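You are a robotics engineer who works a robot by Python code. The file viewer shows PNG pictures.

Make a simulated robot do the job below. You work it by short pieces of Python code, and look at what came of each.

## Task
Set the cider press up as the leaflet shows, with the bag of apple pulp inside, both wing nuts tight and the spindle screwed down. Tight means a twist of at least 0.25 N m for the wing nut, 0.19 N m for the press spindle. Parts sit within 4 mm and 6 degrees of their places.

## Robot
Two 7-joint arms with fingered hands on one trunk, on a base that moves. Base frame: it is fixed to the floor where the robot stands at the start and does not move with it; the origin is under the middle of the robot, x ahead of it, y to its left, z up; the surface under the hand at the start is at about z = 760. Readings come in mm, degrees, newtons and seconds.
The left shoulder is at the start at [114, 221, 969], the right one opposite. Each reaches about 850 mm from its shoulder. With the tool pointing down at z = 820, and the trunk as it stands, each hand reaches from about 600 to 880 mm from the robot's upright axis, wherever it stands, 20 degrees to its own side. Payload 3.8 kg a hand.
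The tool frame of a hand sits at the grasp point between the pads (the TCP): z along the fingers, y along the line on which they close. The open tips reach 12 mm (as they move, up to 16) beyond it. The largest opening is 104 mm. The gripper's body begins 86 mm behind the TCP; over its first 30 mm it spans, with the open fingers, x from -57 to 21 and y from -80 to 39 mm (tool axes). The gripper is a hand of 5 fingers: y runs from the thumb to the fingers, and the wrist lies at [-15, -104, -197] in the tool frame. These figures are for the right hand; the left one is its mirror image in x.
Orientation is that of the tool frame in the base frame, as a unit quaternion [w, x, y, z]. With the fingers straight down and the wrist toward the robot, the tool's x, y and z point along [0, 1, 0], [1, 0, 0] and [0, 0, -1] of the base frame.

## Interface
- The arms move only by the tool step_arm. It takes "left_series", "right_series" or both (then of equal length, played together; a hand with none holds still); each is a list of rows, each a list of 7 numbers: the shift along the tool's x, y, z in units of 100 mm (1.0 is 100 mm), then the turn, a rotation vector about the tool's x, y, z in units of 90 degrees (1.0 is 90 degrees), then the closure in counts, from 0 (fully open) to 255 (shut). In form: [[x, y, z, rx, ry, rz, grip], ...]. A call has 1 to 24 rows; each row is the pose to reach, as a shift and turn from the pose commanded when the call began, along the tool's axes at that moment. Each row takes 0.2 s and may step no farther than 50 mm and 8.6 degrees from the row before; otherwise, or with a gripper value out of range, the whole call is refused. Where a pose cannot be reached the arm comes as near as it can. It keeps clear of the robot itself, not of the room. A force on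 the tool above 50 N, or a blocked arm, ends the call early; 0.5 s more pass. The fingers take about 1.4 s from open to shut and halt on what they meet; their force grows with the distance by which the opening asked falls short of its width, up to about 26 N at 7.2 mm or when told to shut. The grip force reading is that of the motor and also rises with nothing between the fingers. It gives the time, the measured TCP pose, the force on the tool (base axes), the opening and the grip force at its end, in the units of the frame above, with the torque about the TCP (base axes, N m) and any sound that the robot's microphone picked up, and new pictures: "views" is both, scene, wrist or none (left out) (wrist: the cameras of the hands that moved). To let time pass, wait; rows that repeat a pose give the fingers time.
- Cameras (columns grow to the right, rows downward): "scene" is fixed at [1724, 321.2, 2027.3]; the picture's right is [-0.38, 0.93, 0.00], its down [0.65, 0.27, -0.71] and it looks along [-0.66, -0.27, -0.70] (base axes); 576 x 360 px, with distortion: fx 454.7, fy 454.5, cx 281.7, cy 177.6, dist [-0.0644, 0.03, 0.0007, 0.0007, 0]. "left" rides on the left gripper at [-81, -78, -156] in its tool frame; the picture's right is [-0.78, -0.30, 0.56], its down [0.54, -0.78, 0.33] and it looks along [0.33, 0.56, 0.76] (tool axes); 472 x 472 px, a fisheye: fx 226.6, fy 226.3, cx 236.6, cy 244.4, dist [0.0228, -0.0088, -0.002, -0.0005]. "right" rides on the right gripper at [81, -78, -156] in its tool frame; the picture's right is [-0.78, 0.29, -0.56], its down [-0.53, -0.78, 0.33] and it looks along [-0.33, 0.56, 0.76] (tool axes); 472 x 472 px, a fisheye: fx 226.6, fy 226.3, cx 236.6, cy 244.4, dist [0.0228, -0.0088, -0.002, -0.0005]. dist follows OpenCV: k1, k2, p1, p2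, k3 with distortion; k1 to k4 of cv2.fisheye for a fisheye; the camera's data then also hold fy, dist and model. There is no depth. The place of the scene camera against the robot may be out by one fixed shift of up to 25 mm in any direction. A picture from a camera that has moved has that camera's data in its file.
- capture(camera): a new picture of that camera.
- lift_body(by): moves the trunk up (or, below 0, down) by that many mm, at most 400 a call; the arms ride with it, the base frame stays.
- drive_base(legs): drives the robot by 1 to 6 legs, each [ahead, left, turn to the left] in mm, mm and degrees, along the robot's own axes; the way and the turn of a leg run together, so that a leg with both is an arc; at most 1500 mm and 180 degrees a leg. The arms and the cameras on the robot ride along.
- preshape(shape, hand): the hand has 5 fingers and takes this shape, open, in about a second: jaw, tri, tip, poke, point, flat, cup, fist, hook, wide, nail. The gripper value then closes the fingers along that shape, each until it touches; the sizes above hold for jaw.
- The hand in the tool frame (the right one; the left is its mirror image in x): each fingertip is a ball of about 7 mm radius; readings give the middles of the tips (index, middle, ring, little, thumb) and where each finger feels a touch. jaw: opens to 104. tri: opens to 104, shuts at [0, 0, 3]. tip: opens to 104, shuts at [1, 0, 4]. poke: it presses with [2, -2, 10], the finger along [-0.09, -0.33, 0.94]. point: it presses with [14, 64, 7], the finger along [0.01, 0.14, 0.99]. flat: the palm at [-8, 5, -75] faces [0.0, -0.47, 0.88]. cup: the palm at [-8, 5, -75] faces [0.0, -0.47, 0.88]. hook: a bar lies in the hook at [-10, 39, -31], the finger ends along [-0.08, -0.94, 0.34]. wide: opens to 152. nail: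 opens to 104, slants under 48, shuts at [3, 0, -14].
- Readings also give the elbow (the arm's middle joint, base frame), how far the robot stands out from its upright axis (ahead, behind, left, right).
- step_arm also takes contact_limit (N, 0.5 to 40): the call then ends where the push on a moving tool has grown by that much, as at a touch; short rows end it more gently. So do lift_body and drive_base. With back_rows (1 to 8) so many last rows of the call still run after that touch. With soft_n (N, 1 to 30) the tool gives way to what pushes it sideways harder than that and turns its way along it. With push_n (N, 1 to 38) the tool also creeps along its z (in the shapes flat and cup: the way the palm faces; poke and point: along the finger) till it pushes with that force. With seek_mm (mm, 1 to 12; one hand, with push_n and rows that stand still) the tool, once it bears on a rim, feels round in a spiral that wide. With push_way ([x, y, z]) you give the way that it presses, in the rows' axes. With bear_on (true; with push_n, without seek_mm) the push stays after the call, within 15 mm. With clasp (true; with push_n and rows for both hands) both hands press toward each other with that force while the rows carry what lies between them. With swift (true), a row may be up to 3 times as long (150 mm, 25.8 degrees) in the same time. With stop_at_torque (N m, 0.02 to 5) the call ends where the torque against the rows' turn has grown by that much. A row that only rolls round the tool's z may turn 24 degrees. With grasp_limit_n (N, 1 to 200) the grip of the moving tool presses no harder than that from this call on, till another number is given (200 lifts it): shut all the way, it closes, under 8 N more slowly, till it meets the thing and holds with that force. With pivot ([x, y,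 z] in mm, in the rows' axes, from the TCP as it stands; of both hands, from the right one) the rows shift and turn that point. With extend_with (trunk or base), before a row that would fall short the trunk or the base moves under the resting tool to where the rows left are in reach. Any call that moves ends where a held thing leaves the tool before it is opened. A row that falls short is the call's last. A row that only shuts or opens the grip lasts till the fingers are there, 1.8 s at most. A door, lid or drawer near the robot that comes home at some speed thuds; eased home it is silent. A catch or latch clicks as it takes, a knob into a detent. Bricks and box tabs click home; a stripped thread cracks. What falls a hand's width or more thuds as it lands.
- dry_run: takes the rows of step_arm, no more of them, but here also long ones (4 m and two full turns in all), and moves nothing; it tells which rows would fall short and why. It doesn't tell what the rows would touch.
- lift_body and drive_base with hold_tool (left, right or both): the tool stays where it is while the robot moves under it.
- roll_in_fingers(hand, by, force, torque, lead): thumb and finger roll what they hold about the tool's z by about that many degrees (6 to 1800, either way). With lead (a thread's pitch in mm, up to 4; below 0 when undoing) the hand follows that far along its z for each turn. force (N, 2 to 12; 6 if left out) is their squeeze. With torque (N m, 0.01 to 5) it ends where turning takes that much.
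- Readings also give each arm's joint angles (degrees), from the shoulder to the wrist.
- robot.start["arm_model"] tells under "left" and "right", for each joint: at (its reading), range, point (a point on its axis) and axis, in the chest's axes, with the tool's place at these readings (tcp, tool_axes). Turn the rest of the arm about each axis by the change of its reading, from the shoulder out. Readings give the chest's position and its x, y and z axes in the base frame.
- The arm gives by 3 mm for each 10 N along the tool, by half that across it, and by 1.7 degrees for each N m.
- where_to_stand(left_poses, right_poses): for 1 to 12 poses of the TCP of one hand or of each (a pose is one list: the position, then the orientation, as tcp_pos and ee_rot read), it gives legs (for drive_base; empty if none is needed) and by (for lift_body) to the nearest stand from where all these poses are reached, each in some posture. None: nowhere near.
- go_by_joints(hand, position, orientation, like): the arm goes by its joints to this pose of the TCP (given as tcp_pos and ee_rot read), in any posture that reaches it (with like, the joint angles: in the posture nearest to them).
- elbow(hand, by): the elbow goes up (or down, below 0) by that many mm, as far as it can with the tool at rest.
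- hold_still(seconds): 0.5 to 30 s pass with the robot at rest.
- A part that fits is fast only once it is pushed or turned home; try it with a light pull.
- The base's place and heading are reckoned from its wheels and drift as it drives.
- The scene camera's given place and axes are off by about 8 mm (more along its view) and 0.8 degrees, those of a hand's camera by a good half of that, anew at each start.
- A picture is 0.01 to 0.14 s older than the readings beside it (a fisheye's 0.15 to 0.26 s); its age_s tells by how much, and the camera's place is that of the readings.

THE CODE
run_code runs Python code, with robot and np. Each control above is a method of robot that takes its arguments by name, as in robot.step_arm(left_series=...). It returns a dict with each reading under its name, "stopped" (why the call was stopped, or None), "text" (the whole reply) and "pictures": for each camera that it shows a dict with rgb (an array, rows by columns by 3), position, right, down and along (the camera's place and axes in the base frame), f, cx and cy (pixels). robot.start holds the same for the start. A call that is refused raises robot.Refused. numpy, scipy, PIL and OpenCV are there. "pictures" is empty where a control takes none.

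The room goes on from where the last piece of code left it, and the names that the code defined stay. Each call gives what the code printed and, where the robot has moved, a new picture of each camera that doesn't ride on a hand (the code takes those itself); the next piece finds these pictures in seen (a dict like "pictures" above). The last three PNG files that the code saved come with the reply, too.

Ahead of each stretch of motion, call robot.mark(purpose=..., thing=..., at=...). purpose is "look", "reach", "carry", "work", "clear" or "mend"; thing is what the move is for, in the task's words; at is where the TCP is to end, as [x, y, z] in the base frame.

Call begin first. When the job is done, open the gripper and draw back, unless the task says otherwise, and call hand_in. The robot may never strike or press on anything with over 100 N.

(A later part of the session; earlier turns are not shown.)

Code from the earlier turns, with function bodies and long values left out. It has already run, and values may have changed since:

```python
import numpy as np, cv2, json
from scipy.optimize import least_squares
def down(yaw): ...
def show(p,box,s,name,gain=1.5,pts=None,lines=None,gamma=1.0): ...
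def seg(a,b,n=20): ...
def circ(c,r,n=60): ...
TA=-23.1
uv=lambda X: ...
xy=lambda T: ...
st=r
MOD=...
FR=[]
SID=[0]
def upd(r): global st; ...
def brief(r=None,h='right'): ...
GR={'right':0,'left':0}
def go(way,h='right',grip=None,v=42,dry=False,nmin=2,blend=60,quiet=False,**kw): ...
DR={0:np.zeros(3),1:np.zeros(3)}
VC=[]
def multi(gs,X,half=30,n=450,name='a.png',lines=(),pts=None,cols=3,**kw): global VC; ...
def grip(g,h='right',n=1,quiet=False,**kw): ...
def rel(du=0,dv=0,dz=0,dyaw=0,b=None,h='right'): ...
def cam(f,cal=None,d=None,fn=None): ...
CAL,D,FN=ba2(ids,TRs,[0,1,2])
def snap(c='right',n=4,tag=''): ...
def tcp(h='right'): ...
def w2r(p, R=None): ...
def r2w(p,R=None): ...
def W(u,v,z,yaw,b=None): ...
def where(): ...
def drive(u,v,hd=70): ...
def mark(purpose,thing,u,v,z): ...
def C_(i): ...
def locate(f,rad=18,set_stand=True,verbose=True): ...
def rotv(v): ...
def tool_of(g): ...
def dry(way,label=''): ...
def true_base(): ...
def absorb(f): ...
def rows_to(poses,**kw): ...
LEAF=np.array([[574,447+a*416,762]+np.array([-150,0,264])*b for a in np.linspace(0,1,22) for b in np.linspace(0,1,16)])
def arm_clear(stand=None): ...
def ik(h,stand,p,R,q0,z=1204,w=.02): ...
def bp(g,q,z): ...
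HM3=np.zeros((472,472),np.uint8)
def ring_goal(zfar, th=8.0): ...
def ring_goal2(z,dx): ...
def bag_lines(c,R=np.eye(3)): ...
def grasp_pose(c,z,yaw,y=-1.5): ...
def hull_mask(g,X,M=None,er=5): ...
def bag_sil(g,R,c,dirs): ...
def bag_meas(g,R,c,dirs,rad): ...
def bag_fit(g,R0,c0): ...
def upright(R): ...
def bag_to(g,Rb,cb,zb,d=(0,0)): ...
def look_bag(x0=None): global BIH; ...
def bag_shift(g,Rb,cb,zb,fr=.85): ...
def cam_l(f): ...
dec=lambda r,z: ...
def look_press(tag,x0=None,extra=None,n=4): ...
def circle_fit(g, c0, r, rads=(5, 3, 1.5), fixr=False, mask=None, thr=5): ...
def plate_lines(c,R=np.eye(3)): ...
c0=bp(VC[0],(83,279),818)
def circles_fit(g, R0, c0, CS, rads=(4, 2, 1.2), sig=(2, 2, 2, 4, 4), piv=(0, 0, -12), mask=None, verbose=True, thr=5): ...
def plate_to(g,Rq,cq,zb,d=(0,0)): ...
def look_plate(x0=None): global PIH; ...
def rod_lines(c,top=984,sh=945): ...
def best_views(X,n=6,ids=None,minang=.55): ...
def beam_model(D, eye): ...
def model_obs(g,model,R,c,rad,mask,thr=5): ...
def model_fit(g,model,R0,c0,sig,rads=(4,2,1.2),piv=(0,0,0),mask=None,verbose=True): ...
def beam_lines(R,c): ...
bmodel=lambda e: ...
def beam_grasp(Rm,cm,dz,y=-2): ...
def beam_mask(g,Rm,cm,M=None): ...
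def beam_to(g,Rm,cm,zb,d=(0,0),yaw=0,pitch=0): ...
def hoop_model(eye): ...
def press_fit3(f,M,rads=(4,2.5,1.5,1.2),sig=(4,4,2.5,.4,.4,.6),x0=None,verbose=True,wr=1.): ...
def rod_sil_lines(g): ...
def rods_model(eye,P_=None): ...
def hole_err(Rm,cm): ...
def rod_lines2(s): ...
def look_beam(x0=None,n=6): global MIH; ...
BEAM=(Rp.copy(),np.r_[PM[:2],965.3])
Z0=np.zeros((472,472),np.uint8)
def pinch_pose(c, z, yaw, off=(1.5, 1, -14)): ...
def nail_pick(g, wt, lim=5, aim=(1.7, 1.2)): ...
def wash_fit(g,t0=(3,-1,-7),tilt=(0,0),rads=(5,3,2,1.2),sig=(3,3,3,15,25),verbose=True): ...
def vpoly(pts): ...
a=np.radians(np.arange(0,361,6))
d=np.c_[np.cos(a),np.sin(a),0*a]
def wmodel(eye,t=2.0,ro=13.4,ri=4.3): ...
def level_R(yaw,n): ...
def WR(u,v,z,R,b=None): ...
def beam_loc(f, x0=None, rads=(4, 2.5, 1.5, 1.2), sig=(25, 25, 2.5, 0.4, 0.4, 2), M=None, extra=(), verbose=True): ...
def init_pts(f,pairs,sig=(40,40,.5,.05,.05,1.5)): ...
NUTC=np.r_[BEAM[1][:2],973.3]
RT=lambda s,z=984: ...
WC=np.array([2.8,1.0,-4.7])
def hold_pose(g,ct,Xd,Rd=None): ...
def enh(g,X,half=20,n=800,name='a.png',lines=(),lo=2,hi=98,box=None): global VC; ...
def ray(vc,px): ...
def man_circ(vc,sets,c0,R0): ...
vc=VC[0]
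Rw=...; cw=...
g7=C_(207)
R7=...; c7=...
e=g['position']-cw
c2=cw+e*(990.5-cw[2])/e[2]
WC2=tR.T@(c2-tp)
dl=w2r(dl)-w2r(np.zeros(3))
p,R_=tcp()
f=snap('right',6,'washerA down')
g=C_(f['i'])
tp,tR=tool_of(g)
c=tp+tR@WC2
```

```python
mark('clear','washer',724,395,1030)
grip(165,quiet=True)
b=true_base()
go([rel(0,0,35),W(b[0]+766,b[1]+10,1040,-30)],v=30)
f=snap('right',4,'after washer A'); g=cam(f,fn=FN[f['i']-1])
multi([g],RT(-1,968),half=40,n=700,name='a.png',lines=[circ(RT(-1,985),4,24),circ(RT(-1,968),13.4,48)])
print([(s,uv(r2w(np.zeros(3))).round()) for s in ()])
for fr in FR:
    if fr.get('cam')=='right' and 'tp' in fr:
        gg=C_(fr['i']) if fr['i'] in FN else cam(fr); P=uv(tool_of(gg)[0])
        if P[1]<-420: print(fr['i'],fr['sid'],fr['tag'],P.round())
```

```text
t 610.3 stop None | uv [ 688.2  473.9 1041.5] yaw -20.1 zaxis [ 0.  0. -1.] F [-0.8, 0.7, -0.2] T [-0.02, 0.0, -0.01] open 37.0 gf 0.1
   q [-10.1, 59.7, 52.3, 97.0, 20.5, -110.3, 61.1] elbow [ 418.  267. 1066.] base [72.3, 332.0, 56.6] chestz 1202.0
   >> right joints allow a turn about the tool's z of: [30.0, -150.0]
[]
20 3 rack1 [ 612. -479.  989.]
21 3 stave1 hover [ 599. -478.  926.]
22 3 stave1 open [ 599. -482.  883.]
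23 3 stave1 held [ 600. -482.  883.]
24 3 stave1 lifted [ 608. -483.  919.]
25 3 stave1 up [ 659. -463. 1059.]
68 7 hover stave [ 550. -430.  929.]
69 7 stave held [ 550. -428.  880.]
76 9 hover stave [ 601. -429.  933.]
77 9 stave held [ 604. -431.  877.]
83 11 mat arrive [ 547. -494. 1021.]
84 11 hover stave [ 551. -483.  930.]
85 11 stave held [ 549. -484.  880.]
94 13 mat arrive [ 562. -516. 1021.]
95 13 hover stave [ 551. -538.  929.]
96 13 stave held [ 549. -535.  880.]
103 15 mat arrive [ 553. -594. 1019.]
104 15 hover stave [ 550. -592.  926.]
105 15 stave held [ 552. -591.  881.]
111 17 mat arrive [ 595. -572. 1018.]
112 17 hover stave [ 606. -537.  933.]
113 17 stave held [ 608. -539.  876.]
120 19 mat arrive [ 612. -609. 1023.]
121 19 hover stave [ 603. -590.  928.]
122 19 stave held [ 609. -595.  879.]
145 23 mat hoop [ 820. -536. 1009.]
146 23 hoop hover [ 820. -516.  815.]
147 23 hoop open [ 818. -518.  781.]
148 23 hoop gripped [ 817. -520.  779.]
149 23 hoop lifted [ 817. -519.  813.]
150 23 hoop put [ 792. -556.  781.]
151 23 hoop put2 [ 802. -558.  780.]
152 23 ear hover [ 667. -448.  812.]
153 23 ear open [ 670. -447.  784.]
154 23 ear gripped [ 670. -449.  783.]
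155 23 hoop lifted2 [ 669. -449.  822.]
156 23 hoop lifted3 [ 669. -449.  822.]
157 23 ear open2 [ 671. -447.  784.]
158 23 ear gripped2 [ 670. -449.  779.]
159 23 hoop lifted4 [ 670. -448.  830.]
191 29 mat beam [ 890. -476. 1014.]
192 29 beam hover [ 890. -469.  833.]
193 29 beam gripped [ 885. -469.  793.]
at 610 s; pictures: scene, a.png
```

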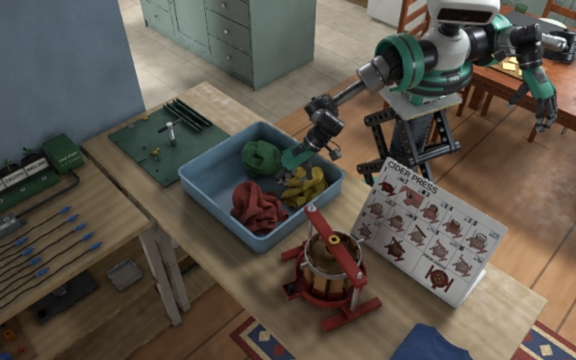

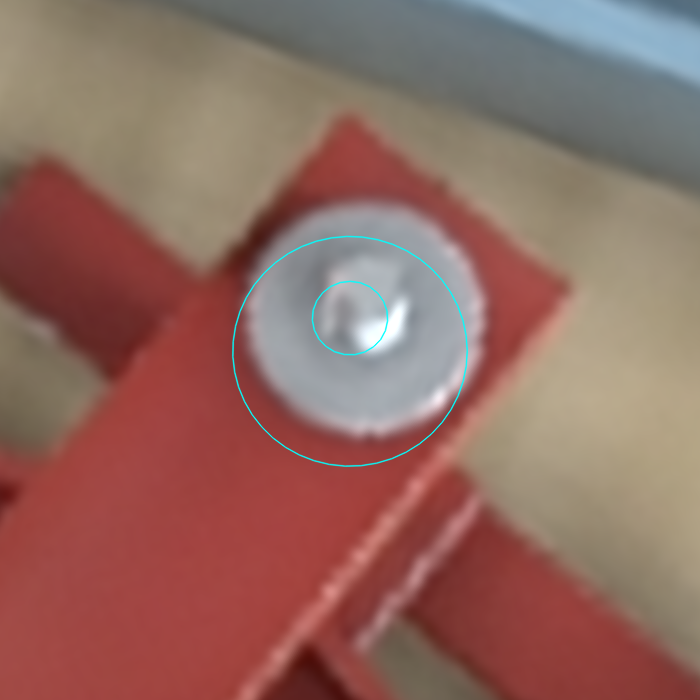

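```python
mark('reach','washer',801,-607,760)
drive(30,-580)
f=snap('right',4,'mat washer B'); g=locate(f,rad=25); print(where(),true_base())
multi([g,g],xy([801,-607,764])+np.array([[0,0,0],xy([-60,10,0])]),half=60,n=600,name='a.png',lines=[circ(xy([801,-607,765]),13.4,32)])
show(g,(0,0,472,472),2,'b.png',gain=1.3);
```

```text
t 620.0 stop stopped in leg 1: the robot was blocked (the scanner: something stands in the base's way); the commanded pose is now the measured one | uv [ 886.6 -291.2 1035.4] yaw -19.1 zaxis [ 0.  0. -1.] F [-1.2, -0.5, 0.0] T [-0.01, -0.01, 0.01] open 37.0 gf 0.0
   q [-10.0, 59.8, 52.2, 96.9, 20.5, -110.2, 61.2] elbow [ 622. -507. 1068.] base [-48.7, -463.4, 57.5] chestz 1196.7
   >> stops so far: 1
   >> stopped in leg 1: the robot was blocked (the scanner: something stands in the base's way); the commanded pose is now the measured one
base [ 137.01 -445.35   80.6 ] sid 33
frame 213 inl 133 near 2 med 0.45 drift [-140.29 -112.38  -10.74] fn [ 0.    0.    0.55 -0.06 -0.09 -0.  ]
[ 803.85 -448.71 1035.81  -29.71] [  36.47 -461.41   69.86]
at 620 s; pictures: scene, a.png, b.png
```

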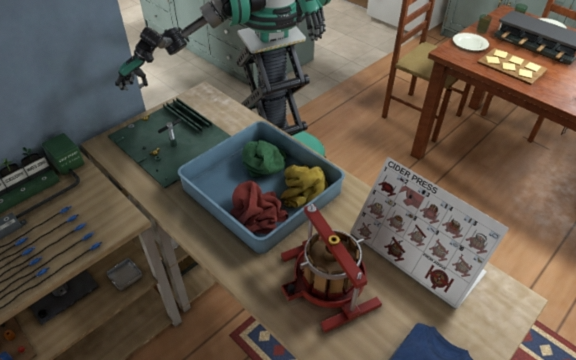

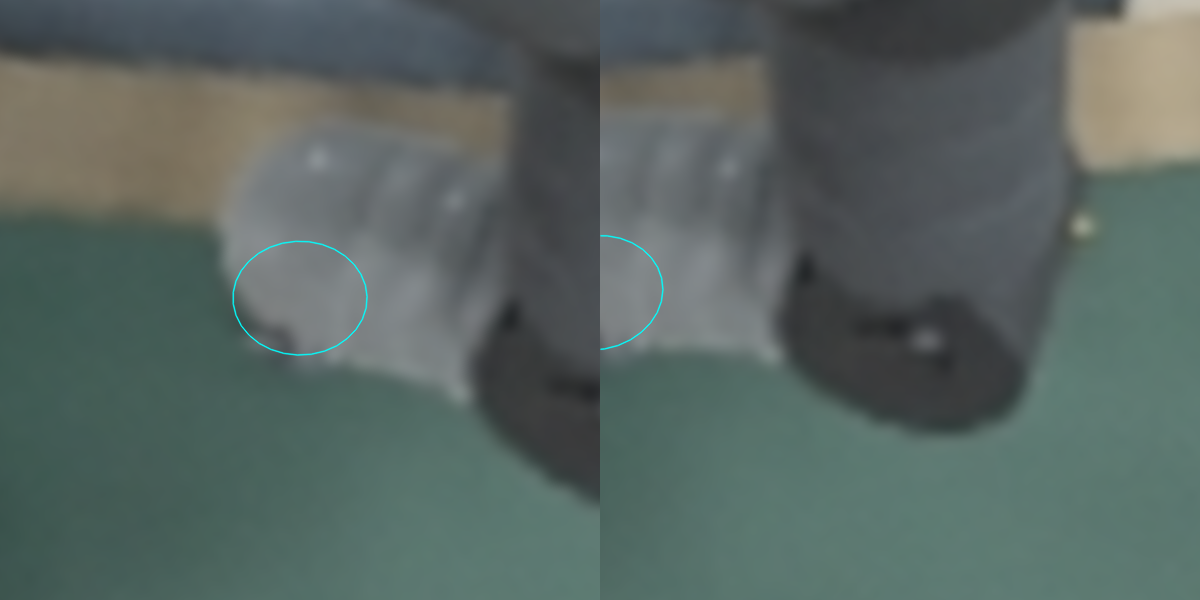

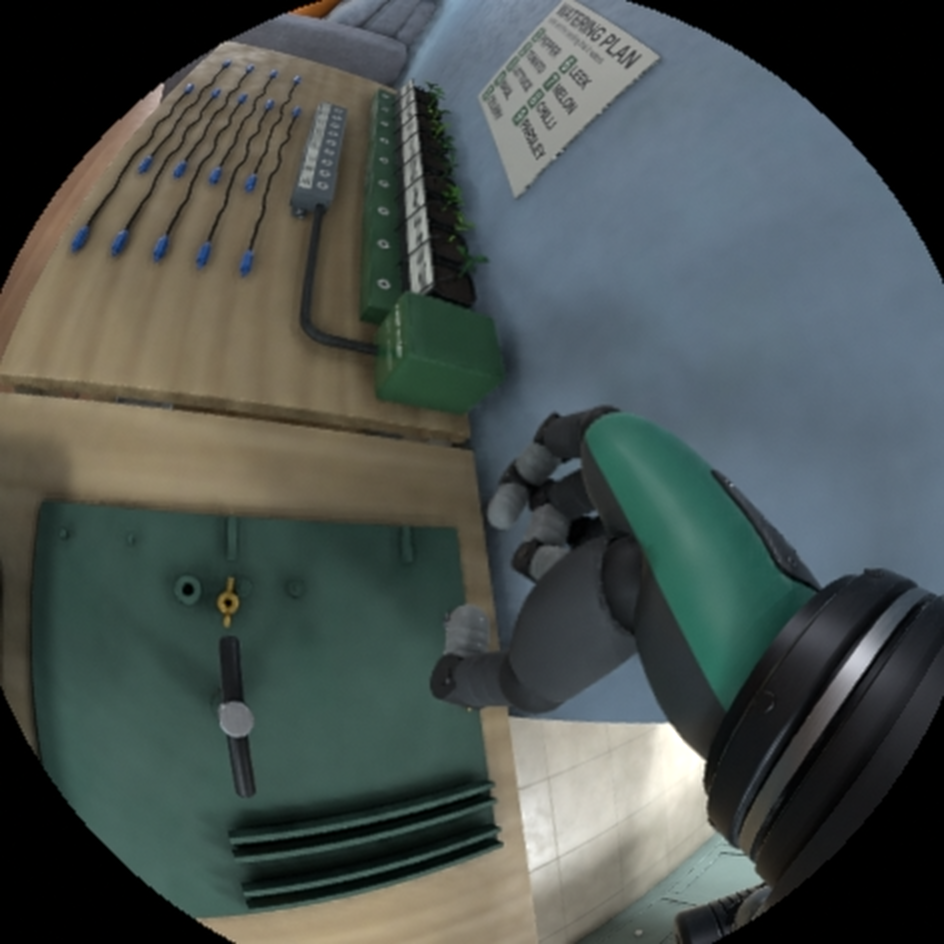

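```python
for yaw in (-30,-45,-55):
    dry([W(801,-590,900,yaw),W(801,-607,820,yaw),W(801,-607,755,yaw)],str(yaw))
print(st['stands out'] if 'stands out' in st else [k for k in st if 'stand' in k])
```

```text
-30 7 every row is in reach
-45 7 every row is in reach
-55 7 every row is in reach
[560.0, 367.0, 306.0, 780.0]
at 620 s; pictures: scene
```

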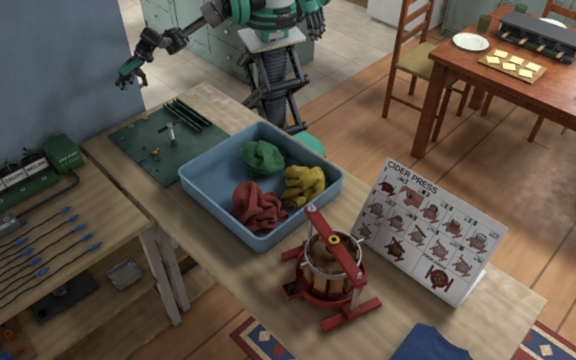

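```python
b=true_base()
q,e,P=ik('right',b,xy([801,-607,755]),down(TA-45),st['right_joint angles']); print(q.round(),e,P.round())
go([W(801,-595,900,-45),W(800,-607,800,-45)],v=36,grip=160)
f=snap('right',4,'hover washer B'); g=locate(f,rad=10,set_stand=False); print(where(),arm_clear())
multi([g,g],xy([801,-607,764])+np.array([[0,0,0],xy([-40,10,0])]),half=45,n=600,name='a.png',lines=[circ(xy([801,-607,765]),13.4,32)])
show(g,(0,0,472,472),2,'b.png',gain=1.3);
```

```text
[-20.  37.  50.  73.   9. -71.  72.] 0.007339757342214871 [[ 183. -466. 1202.]
 [ 247. -490. 1203.]
 [ 287. -537. 1141.]
 [ 403. -633. 1000.]
 [ 507. -618.  970.]
 [ 717. -544.  952.]
 [ 740. -567.  908.]]
t 623.2 stop None | uv [ 911.  -449.2  806.2] yaw -34.5 zaxis [-0. -0. -1.] F [-0.2, 0.3, 0.4] T [0.02, 0.0, 0.01] open 36.9 gf 0.1
   q [-20.0, 33.7, 58.3, 85.8, 5.9, -83.1, 65.7] elbow [ 526. -558.  980.] base [-48.7, -463.5, 57.5] chestz 1196.4
   >> right joints allow a turn about the tool's z of: [80.0, -130.0]
   >> stops so far: 1
frame 214 inl 1 near 1 med 0.48 drift [-140.29 -112.38  -10.74] fn [ 0.04 -0.63  0.26 -0.06 -0.03 -0.07]
elbow [ 398. -642.  976.] to leaflet 973 lowest over table 977
[ 798.11 -608.11  805.15  -45.19] (np.float64(972.776558523411), np.float64(976.922272701251))
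at 623 s; pictures: scene, a.png, b.png
```

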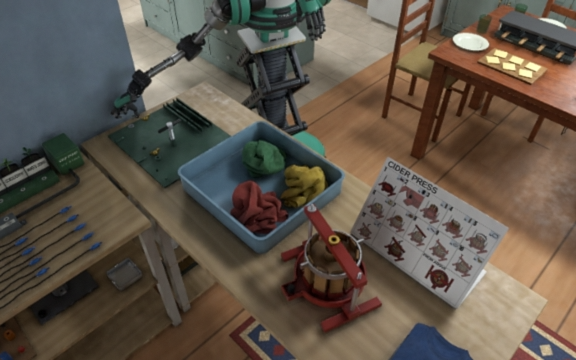

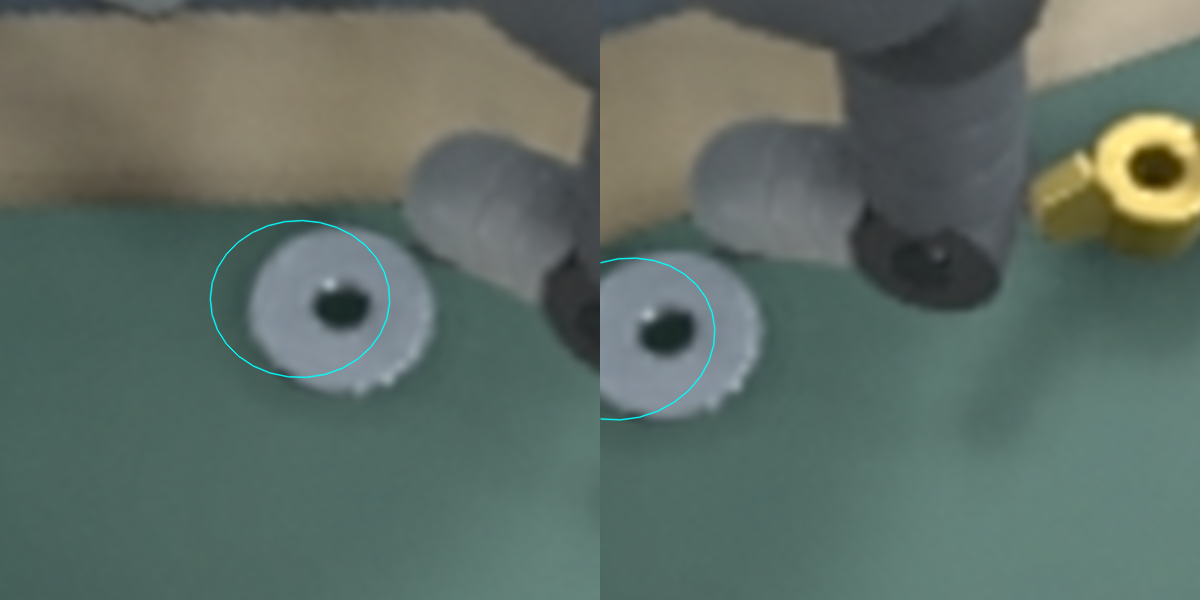

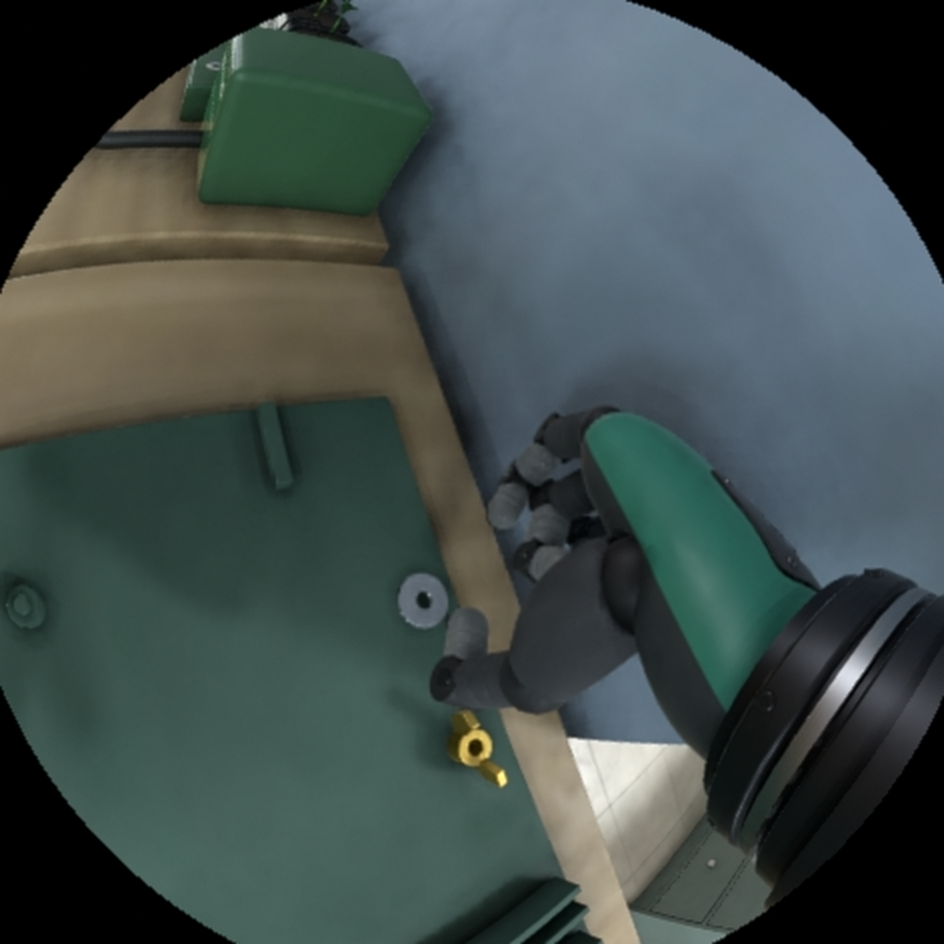

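```python
c0=bp(VC[0],(342,308),765)
cB,rB,n_=circle_fit(g,c0,13.4,rads=(3,2,1.2),mask=HM3*0); print(uv(cB),rB,n_)
tp,tR=tool_of(g)
e=cB-g['position']; cB2=g['position']+e*13.4/rB; print('by radius',uv(cB2))
print('tool',tR.T@(cB-tp),tR.T@(cB2-tp))
# the same measure for washer A before its pick
for i in range(199,205):
    print(i,FR[i]['tag'],FR[i]['sid'],uv(tool_of(C_(i) if i in FN else cam(FR[i]))[0]).round(1))
multi([g],cB,half=25,n=600,name='a.png',lines=[circ(cB,rB,32),circ(cB,4.3,32)])
```

```text
Traceback (most recent call last):
  File "code244", line 1, in <module>
    c0=bp(VC[0],(342,308),765)
  File "code161", line 3, in bp
    d=ray(g,q)[0]; return g['position']+d*(z-g['position'][2])/d[2]
                                                               ~^^^
IndexError: invalid index to scalar variable.
at 623 s; pictures: none, as the robot has not moved
```

```python
import linecache,re
vray=ray
s=''.join(linecache.cache['code3'][2]); exec(re.search(r'^def ray\(.*?(?=^\S)',s,flags=re.S|re.M).group(0))
def man_circ(vc,sets,c0,R0):
    def fun(x):
        R=R0@rotv([x[3],x[4],0]); c=c0+x[:3]; out=[]
        for r,pts in sets:
            for p in pts:
                a=vray(vc,p); s=((c-vc['position'])@R[:,2])/(a@R[:,2]); out.append(np.linalg.norm(vc['position']+s*a-c)-r)
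        return np.array(out)
    s=least_squares(fun,np.zeros(5)); x=s.x; print('rms',np.sqrt((s.fun**2).mean()).round(2)); return R0@rotv([x[3],x[4],0]),c0+x[:3]
c0=bp(VC[0],(342,308),765)
cB,rB,n_=circle_fit(g,c0,13.4,rads=(3,2,1.2),mask=Z0); print(uv(cB),rB,n_)
tp,tR=tool_of(g)
e=cB-g['position']; cB2=g['position']+e*13.4/rB; print('by radius',uv(cB2))
print('tool',tR.T@(cB-tp),tR.T@(cB2-tp))
for i in range(199,205):
    print(i,FR[i]['tag'],FR[i]['sid'],uv(tool_of(C_(i) if i in FN else cam(FR[i]))[0]).round(1))
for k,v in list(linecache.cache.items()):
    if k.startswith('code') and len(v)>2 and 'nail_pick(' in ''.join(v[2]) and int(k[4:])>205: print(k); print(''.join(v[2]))
multi([g],cB,half=25,n=600,name='a.png',lines=[circ(cB,rB,32),circ(cB,4.3,32)])
```

```text
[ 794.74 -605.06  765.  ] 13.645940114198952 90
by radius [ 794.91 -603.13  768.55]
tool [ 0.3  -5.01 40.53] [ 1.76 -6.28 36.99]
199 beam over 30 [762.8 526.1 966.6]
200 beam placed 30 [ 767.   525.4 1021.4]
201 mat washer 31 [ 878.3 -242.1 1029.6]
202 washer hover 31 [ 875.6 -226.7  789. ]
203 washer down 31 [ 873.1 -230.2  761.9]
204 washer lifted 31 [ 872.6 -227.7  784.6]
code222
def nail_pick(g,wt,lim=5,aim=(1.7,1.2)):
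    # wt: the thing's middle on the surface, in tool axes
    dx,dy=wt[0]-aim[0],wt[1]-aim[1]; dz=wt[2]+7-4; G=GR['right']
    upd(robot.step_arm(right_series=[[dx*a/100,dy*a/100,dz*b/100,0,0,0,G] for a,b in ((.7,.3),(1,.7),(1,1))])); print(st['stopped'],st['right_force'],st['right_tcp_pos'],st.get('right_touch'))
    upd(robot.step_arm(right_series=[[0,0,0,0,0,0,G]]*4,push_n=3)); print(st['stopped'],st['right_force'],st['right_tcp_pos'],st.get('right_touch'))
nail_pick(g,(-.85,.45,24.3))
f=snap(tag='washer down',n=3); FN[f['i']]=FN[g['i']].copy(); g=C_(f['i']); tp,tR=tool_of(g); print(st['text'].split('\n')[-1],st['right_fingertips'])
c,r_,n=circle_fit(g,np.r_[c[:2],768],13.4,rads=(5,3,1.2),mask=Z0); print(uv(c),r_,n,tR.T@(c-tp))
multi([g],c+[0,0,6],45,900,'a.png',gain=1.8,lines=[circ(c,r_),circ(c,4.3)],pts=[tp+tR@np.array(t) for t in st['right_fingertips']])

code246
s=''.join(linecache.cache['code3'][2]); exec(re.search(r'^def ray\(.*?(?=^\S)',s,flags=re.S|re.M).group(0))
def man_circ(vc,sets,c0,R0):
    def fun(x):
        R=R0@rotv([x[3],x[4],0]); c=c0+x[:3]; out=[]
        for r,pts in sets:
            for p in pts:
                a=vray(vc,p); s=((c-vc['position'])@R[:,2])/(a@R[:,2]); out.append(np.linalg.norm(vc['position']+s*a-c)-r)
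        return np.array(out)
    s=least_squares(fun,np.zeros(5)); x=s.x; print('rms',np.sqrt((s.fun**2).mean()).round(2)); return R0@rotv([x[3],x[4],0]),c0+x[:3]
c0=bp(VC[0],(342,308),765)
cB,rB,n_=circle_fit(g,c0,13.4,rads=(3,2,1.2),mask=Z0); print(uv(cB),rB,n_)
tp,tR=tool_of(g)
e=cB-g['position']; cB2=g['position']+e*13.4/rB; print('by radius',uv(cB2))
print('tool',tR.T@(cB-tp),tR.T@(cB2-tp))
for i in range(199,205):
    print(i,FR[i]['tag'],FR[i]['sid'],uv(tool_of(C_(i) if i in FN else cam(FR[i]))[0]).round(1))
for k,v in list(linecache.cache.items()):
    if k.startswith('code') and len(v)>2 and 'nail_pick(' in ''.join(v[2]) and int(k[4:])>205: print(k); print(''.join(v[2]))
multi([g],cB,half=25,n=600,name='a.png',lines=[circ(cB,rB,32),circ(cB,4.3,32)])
at 623 s; pictures: a.png
```

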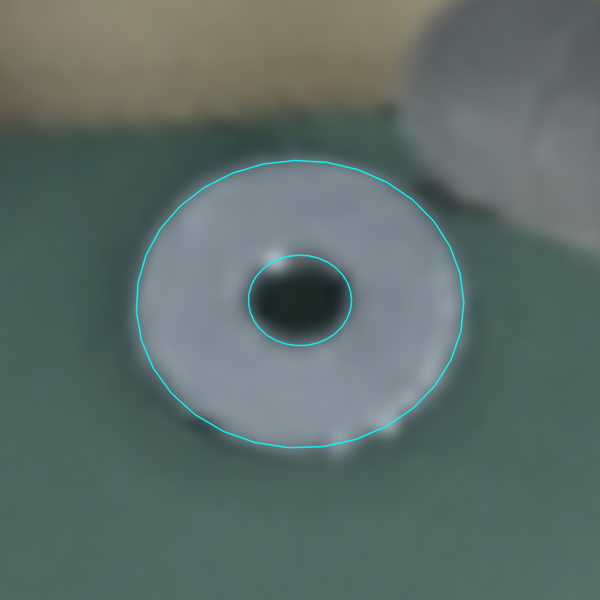

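```python
nail_pick(g,(1.6,-6.1,40.2),aim=(3.5,.8))
f=snap(tag='washer B down',n=4); FN[f['i']]=FN[g['i']].copy(); g=C_(f['i']); tp,tR=tool_of(g); print(st['right_fingertips'],where())
c,r_,n=circle_fit(g,np.r_[cB2[:2],768],13.4,rads=(5,3,1.2),mask=Z0); print(uv(c),r_,n,tR.T@(c-tp))
multi([g],c+[0,0,6],45,800,'a.png',gain=1.8,lines=[circ(c,r_),circ(c,4.3)],pts=[tp+tR@np.array(t) for t in st['right_fingertips']])
```

```text
None [0.0, -1.3, 0.1] [659.4, -765.9, 762.9] [[4.7, 21.9, -5.8], None, None, None, None]
None [-0.5, -0.1, 2.8] [658.8, -764.8, 762.7] [[4.9, 22.1, -7.0], None, None, None, None]
[[1.4, 26.0, -14.1], [-8.5, -3.4, -47.1], [-25.4, -7.3, -56.2], [-35.9, -7.2, -62.2], [1.2, -27.7, -14.9]] [ 792.91 -604.74  762.22  -45.16]
[ 794.12 -605.78  768.  ] 13.436795348212021 90 [ 0.53  0.97 -5.41]
at 625 s; pictures: scene, a.png
```

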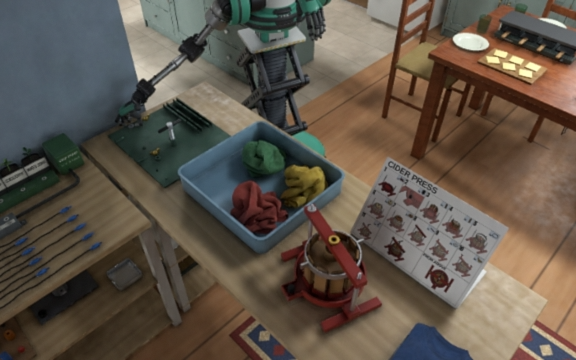

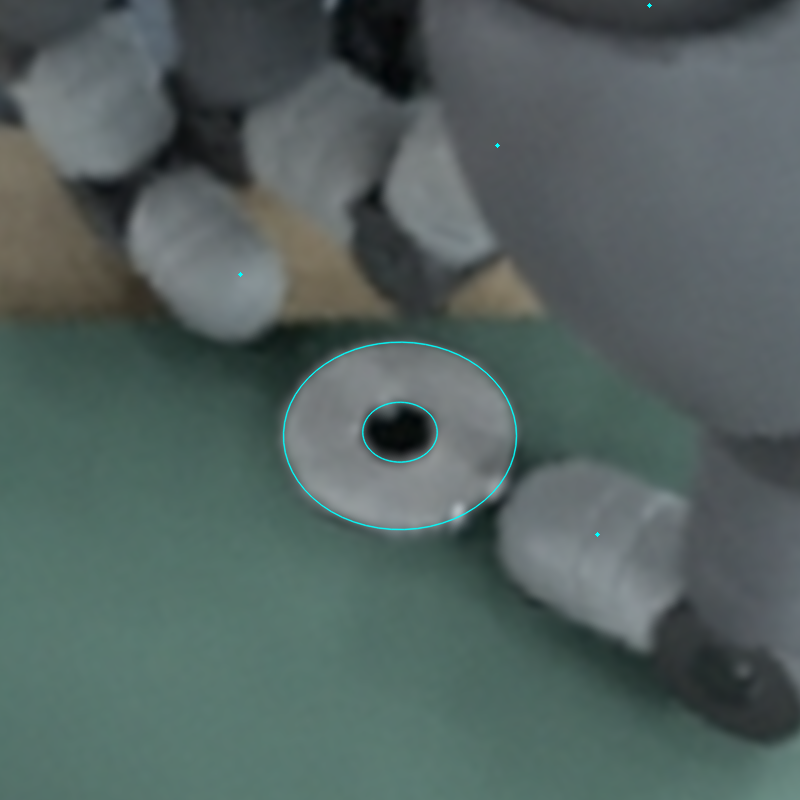

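```python
upd(robot.step_arm(right_series=[[-.012,0,0,0,0,0,255]]*6,push_n=3,grasp_limit_n=5)); GR['right']=255; brief(); print(st['right_fingertips'])
mark('carry','washer',814,655,960)
p,R_=tcp(); rows_to([(p+[0,0,z],R_) for z in (8,16,24)]); print(st['right_opening'],st.get('right_touch'))
f=snap(tag='washer B lifted',n=6); FN[f['i']]=FN[g['i']].copy(); g=C_(f['i']); tp,tR=tool_of(g)
Rw,cw=wash_fit(g,t0=(2.5,1.2,-4.9),tilt=(0,5),rads=(4,2,1.2))
d=np.c_[np.cos(a:=np.radians(np.arange(0,361,6))),np.sin(a),0*a]
enh(g,cw,20,700,'a.png',lines=[(d*13.4)@Rw.T+cw,(d*4.3)@Rw.T+cw]); enh(g,cw,20,700,'b.png');
```

```text
t 627.0 stop None | uv [ 904.8 -447.2  764.5] yaw -34.4 zaxis [-0. -0. -1.] F [-1.1, -1.0, 3.3] T [-0.01, -0.04, 0.02] open 18.5 gf 5.0
   q [-19.2, 31.7, 54.5, 82.0, 3.9, -77.6, 68.9] elbow [ 521. -552.  975.] base [-48.8, -463.4, 57.5] chestz 1196.4
   >> right_touch: [[3.9, 11.0, -8.4], -, -, -, [-0.9, -13.6, -6.7]]
   >> right joints allow a turn about the tool's z of: [70.0, -120.0]
   >> stops so far: 1
[[3.1, 15.7, -13.3], [-9.4, -3.1, -52.1], [-24.7, -7.0, -61.4], [-36.0, -8.1, -66.6], [2.1, -19.0, -14.0]]
    None F [0.7, 0.3, 0.1] z 784.6 []
17.7 [[1.2, 11.1, -7.9], None, None, None, [-0.1, -13.1, -5.3]]
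fit [ 0.49 -0.69 -0.74  1.01 -4.06] n 144 med 0.25 axis [0.03 0.   1.  ] c [ 794.8 -606.5  789.9]
   tool c [ 2.93  1.89 -4.12] normal in tool [ 0.02  0.02 -1.  ]
at 628 s; pictures: scene, a.png, b.png
```

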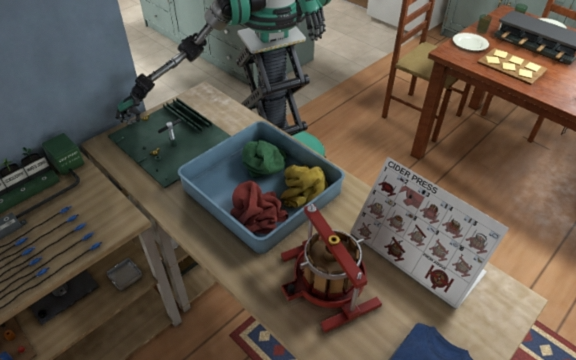

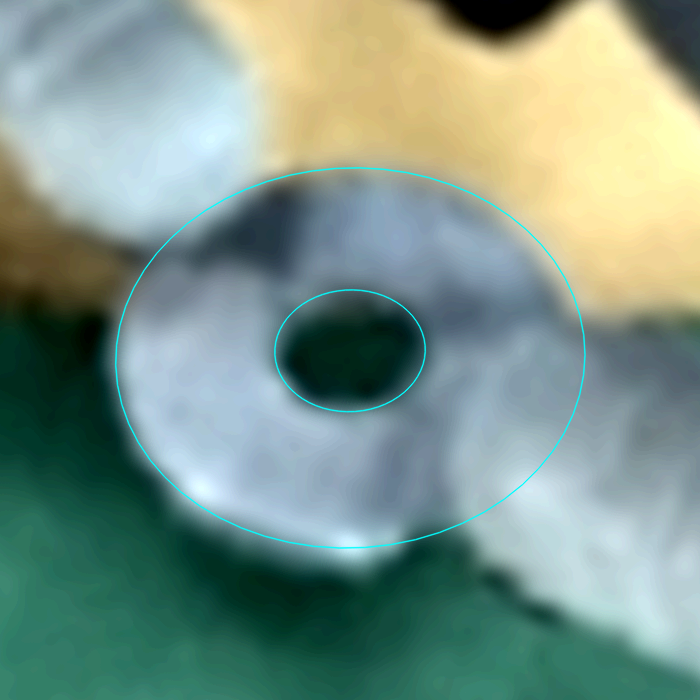

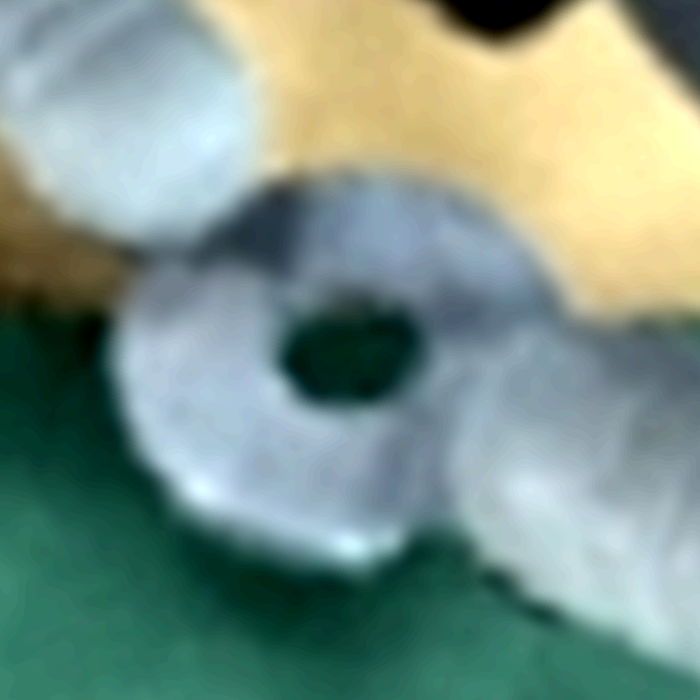

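```python
def clear_at(stand,X,R,q0):
    q,e,P_=ik('right',np.array(stand,float),X,R,q0); A=np.vstack([seg(P_[1],P_[3]),seg(P_[3],P_[5])])
    return q.round(),round(e,1),P_[3].round(),round(np.linalg.norm(A[:,None]-LEAF[None],axis=2).min())
for stand in ((10,430,70),(20,400,70),(-20,450,70),(20,380,60),(10,480,70)):
    for yaw in (-19,5):
        for z in (965,1030):
            print(stand,yaw,z,clear_at(stand,RT(1,z),down(TA+yaw),[-10,50,52,100,20,-98,62]))
```

```text
(10, 430, 70) -19 965 (array([ 45.,  45.,   9.,  62.,  -3., -92.,  55.]), np.float64(0.0), array([ 471.,  472., 1065.]), 57)
(10, 430, 70) -19 1030 (array([ 53.,  46.,   6.,  63.,  -4., -98.,  51.]), np.float64(0.0), array([ 481.,  482., 1092.]), 83)
(10, 430, 70) 5 965 (array([ 34.,  50.,  13.,  70.,  15., -83.,  36.]), np.float64(0.0), array([ 475.,  426., 1059.]), 59)
(10, 430, 70) 5 1030 (array([ 42.,  53.,  11.,  70.,  15., -90.,  33.]), np.float64(0.0), array([ 487.,  438., 1084.]), 80)
(20, 400, 70) -19 965 (array([ 50.,  41.,   6.,  59.,  -7., -92.,  56.]), np.float64(0.0), array([ 475.,  466., 1068.]), 62)
(20, 400, 70) -19 1030 (array([ 57.,  43.,   4.,  60.,  -8., -98.,  52.]), np.float64(0.0), array([ 484.,  476., 1096.]), 87)
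(20, 400, 70) 5 965 (array([ 39.,  46.,  10.,  68.,  10., -84.,  37.]), np.float64(0.0), array([ 481.,  421., 1057.]), 63)
(20, 400, 70) 5 1030 (array([ 47.,  48.,   8.,  68.,  10., -90.,  34.]), np.float64(0.0), array([ 492.,  433., 1083.]), 82)
(-20, 450, 70) -19 965 (array([ 49.,  46.,   9.,  54.,  -4., -87.,  52.]), np.float64(0.0), array([ 448.,  494., 1081.]), 60)
(-20, 450, 70) -19 1030 (array([ 57.,  48.,   7.,  55.,  -5., -92.,  48.]), np.float64(0.0), array([ 456.,  503., 1108.]), 88)
(-20, 450, 70) 5 965 (array([ 38.,  51.,  14.,  62.,  15., -79.,  31.]), np.float64(0.0), array([ 451.,  451., 1071.]), 53)
(-20, 450, 70) 5 1030 (array([ 46.,  54.,  12.,  62.,  14., -86.,  28.]), np.float64(0.0), array([ 462.,  461., 1096.]), 80)
(20, 380, 60) -19 965 (array([ 70.,  24.,   0.,  37., -20., -83.,  57.]), np.float64(0.1), array([ 456.,  471., 1116.]), 95)
(20, 380, 60) -19 1030 (array([ 76.,  25.,  -1.,  38., -21., -88.,  53.]), np.float64(0.1), array([ 461.,  477., 1144.]), 124)
(20, 380, 60) 5 965 (array([ 60.,  29.,   2.,  52.,  -4., -79.,  33.]), np.float64(0.0), array([ 461.,  434., 1079.]), 66)
(20, 380, 60) 5 1030 (array([ 66.,  30.,   1.,  53.,  -4., -85.,  31.]), np.float64(0.0), array([ 469.,  443., 1107.]), 93)
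(10, 480, 70) -19 965 (array([ 32.,  51.,  14.,  71.,   6., -93.,  56.]), np.float64(0.0), array([ 476.,  468., 1059.]), 54)
(10, 480, 70) -19 1030 (array([  40.,   54.,   11.,   71.,    6., -100.,   52.]), np.float64(0.0), array([ 488.,  478., 1085.]), 80)
(10, 480, 70) 5 965 (array([ 18.,  57.,  20.,  77.,  25., -82.,  38.]), np.float64(0.0), array([ 478.,  421., 1064.]), 63)
(10, 480, 70) 5 1030 (array([ 25.,  61.,  18.,  77.,  27., -89.,  37.]), np.float64(0.0), array([ 492.,  427., 1092.]), 89)
at 628 s; pictures: none, as the robot has not moved
```

```python
print([l for l in st['text'].split('\n') if 'trunk' in l or 'chest' in l]); print(np.array(MOD['right'][5]))
def clear_at(stand,X,R,q0,z=1204):
    q,e,P_=ik('right',np.array(stand,float),X,R,q0,z=z); A=np.vstack([seg(P_[1],P_[3]),seg(P_[3],P_[5])])
    return q.round().tolist(),round(float(e),1),P_[3].round().tolist(),round(np.linalg.norm(A[:,None]-LEAF[None],axis=2).min())
for stand in ((30,300,70),(30,340,70),(30,380,70),(30,430,70)):
    for yaw in (5,25,45):
        print(stand,yaw,clear_at(stand,RT(1,965),down(TA+yaw),[-10,50,52,100,20,-98,62]),clear_at(stand,RT(1,965),down(TA+yaw),[-10,50,52,100,20,-98,62],z=1280)[1:])
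```

```text
['trunk travel left (down, up): [-268.0, 188.0]', 'chest position: [-48.2, -466.8, 1195.4]', 'chest axes: [[0.5333, 0.8406, -0.095], [-0.8444, 0.5357, 0.0002], [0.0511, 0.0801, 0.9955]]']
[[ -66.  170.]
 [ -23.  147.]
 [-147.  147.]
 [   2.  144.]
 [-164.  164.]
 [-115.  115.]
 [-172.  172.]]
(30, 300, 70) 5 ([61.0, 34.0, 4.0, 46.0, -7.0, -77.0, 37.0], 0.0, [471.0, 417.0, 1093.0], 87) (0.1, [462.0, 416.0, 1151.0], 134)
(30, 300, 70) 25 ([57.0, 37.0, 7.0, 51.0, 8.0, -73.0, 16.0], 0.0, [479.0, 395.0, 1083.0], 95) (0.0, [469.0, 393.0, 1139.0], 133)
(30, 300, 70) 45 ([58.0, 39.0, 11.0, 47.0, 20.0, -71.0, -9.0], 0.1, [486.0, 389.0, 1091.0], 107) (0.1, [476.0, 390.0, 1149.0], 145)
(30, 340, 70) 5 ([51.0, 39.0, 6.0, 59.0, 1.0, -82.0, 37.0], 0.0, [479.0, 417.0, 1068.0], 74) (0.0, [467.0, 414.0, 1122.0], 110)
(30, 340, 70) 25 ([47.0, 42.0, 9.0, 61.0, 15.0, -77.0, 17.0], 0.0, [486.0, 394.0, 1064.0], 88) (0.0, [473.0, 391.0, 1118.0], 118)
(30, 340, 70) 45 ([48.0, 44.0, 13.0, 57.0, 28.0, -74.0, -8.0], 0.0, [491.0, 390.0, 1071.0], 97) (0.0, [479.0, 389.0, 1125.0], 128)
(30, 380, 70) 5 ([42.0, 44.0, 9.0, 68.0, 8.0, -84.0, 38.0], 0.0, [486.0, 416.0, 1055.0], 69) (0.0, [472.0, 412.0, 1108.0], 101)
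(30, 380, 70) 25 ([37.0, 47.0, 12.0, 69.0, 22.0, -78.0, 18.0], 0.0, [492.0, 392.0, 1056.0], 85) (0.0, [477.0, 389.0, 1108.0], 114)
(30, 380, 70) 45 ([38.0, 48.0, 16.0, 64.0, 35.0, -76.0, -7.0], 0.0, [495.0, 389.0, 1061.0], 91) (0.0, [481.0, 388.0, 1114.0], 120)
(30, 430, 70) 5 ([29.0, 51.0, 14.0, 76.0, 17.0, -85.0, 40.0], 0.0, [493.0, 411.0, 1052.0], 69) (0.0, [475.0, 410.0, 1102.0], 99)
(30, 430, 70) 25 ([23.0, 54.0, 18.0, 76.0, 32.0, -78.0, 20.0], 0.0, [495.0, 387.0, 1057.0], 85) (0.0, [478.0, 388.0, 1107.0], 114)
(30, 430, 70) 45 ([24.0, 54.0, 23.0, 71.0, 44.0, -75.0, -6.0], 0.0, [497.0, 389.0, 1059.0], 86) (0.0, [480.0, 391.0, 1109.0], 115)
at 628 s; pictures: none, as the robot has not moved
```

```python
STL=(25,350); b=true_base(); XLu=uv(RT(1))
way=[rel(0,0,110),W(b[0]+780,b[1]+0,1020,-15),W(b[0]+XLu[0]-STL[0],b[1]+XLu[1]-STL[1],1030,25)]
dry(way)
go(way,v=40); arm_clear(STL)
```

```text
12 every row is in reach
t 632.2 stop None | uv [ 854.7    2.1 1030.9] yaw 35.8 zaxis [ 0.   -0.01 -1.  ] F [0.0, 0.2, 0.2] T [-0.03, 0.04, 0.01] open 17.3 gf 5.1
   q [-40.6, 118.7, 25.1, 62.5, 94.1, -49.1, 43.1] elbow [ 629. -361. 1278.] base [-48.7, -463.4, 57.5] chestz 1196.4
   >> right_touch: [[0.6, 11.4, -6.9], -, -, -, [0.2, -13.1, -6.8]]
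   >> right joints allow a turn about the tool's z of: [60.0, -50.0]
   >> stops so far: 1
elbow [ 522.  346. 1279.] to leaflet 243 lowest over table 1228
at 632 s; pictures: scene
```

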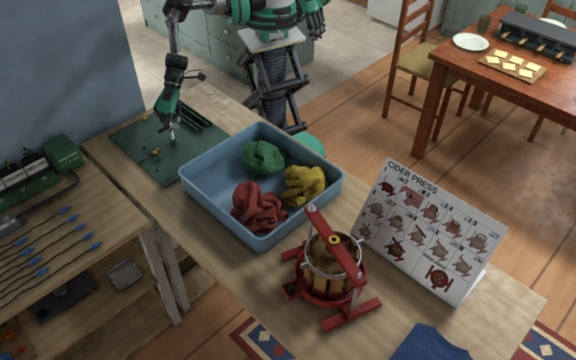

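```python
drive(*STL)
f=snap('right',4,'washerB over left rod'); g=cam(f)
show(g,(0,0,472,472),2,'b.png',gain=1.3,lines=rod_lines2(1)+beam_lines(*BEAM));
```

```text
t 639.3 stop None | uv [ 683.   816.3 1035.5] yaw 36.4 zaxis [ 0.  0. -1.] F [-0.3, 0.3, -0.4] T [-0.05, -0.02, 0.02] open 16.9 gf 4.9
   q [-40.5, 118.4, 25.1, 62.8, 93.8, -48.7, 43.6] elbow [ 464.  448. 1277.] base [114.3, 338.4, 58.4] chestz 1202.0
   >> right_touch: [[-1.5, 11.1, -7.4], -, -, -, [-0.2, -13.4, -5.7]]
   >> stops so far: 1
base [-27.63 356.11  81.5 ] sid 34
at 639 s; pictures: scene, b.png
```

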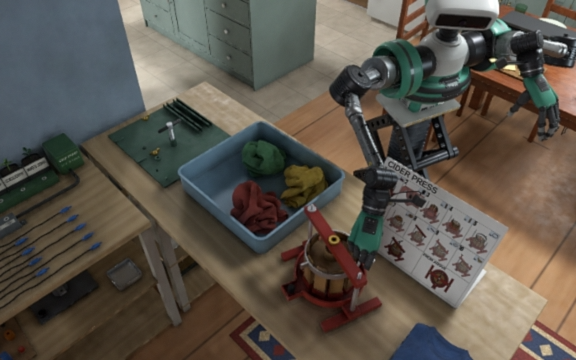

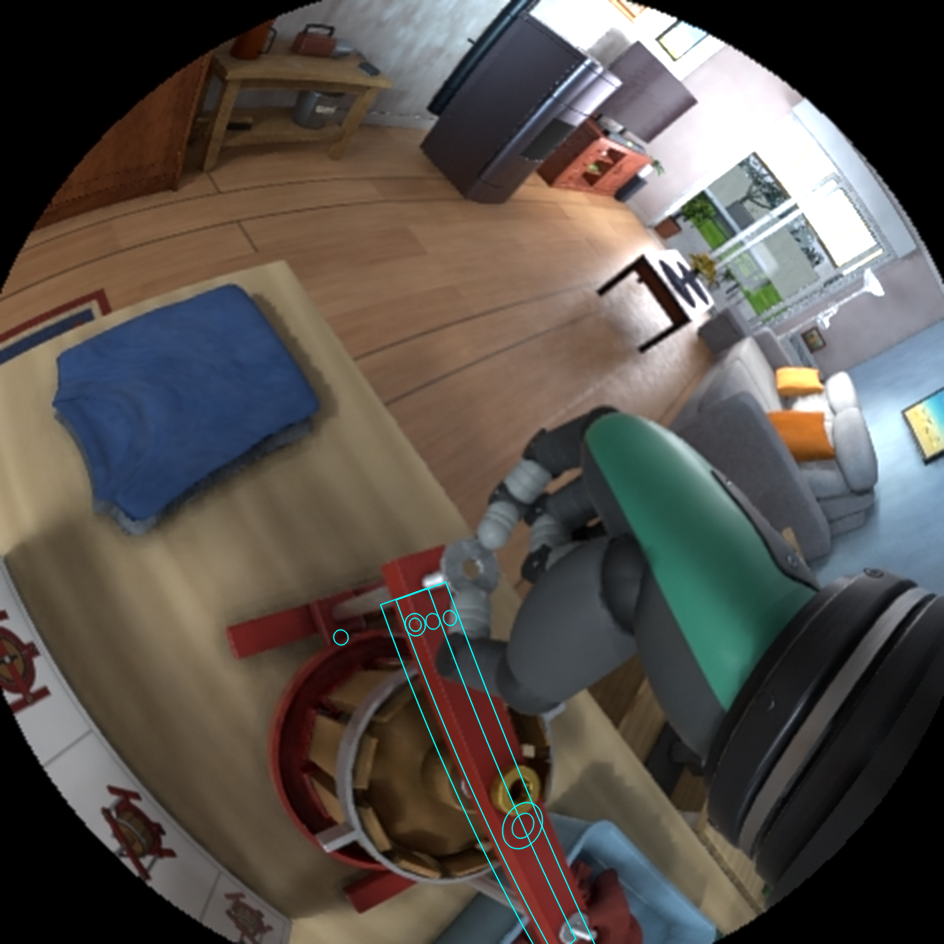

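```python
x0=init_pts(f,[(NUTC,(516/2,790/2)),(RT(1,965.3),(428/2,582/2)),(RT(-1,965.3),(565/2,932/2))]); print(x0)
FN[f['i']]=beam_loc(f,x0); absorb(f); g=C_(f['i']); print(DR[SID[0]],FN[f['i']],true_base(),where())
Rw,cw=wash_fit(g,t0=(2.9,1.9,-4.1),tilt=(0,1),rads=(3,2,1.2))
show(g,(90,240,330,472),4,'b.png',gain=1.3,lines=rod_lines2(-1)+rod_lines2(1)+beam_lines(*BEAM))
enh(g,cw,30,800,'a.png',lines=[(d*13.4)@Rw.T+cw,(d*4.3)@Rw.T+cw,circ(RT(1,984),4,24),circ(RT(1,965.3),4.4,24)]);
```

```text
[-18.94 -17.62   0.15  -0.01  -0.     1.18]
frame 217 fn [-20.17 -12.57  -0.54  -0.4   -0.48   0.13] n [238, 56, 128] med 0.3
[  38.07 -186.09  -10.61] [ 0.    0.   -0.54 -0.4  -0.48  0.  ] [  7.81 338.6   70.89] [ 791.3   659.27 1034.08   25.76]
fit [ 1.49  0.97  1.69 -4.78 21.62] n 133 med 0.2 axis [-0.25  0.32  0.92] c [ 791.7  662.9 1040.5]
   tool c [ 4.42  0.93 -5.77] normal in tool [ 0.38 -0.08 -0.92]
at 639 s; pictures: b.png, a.png
```

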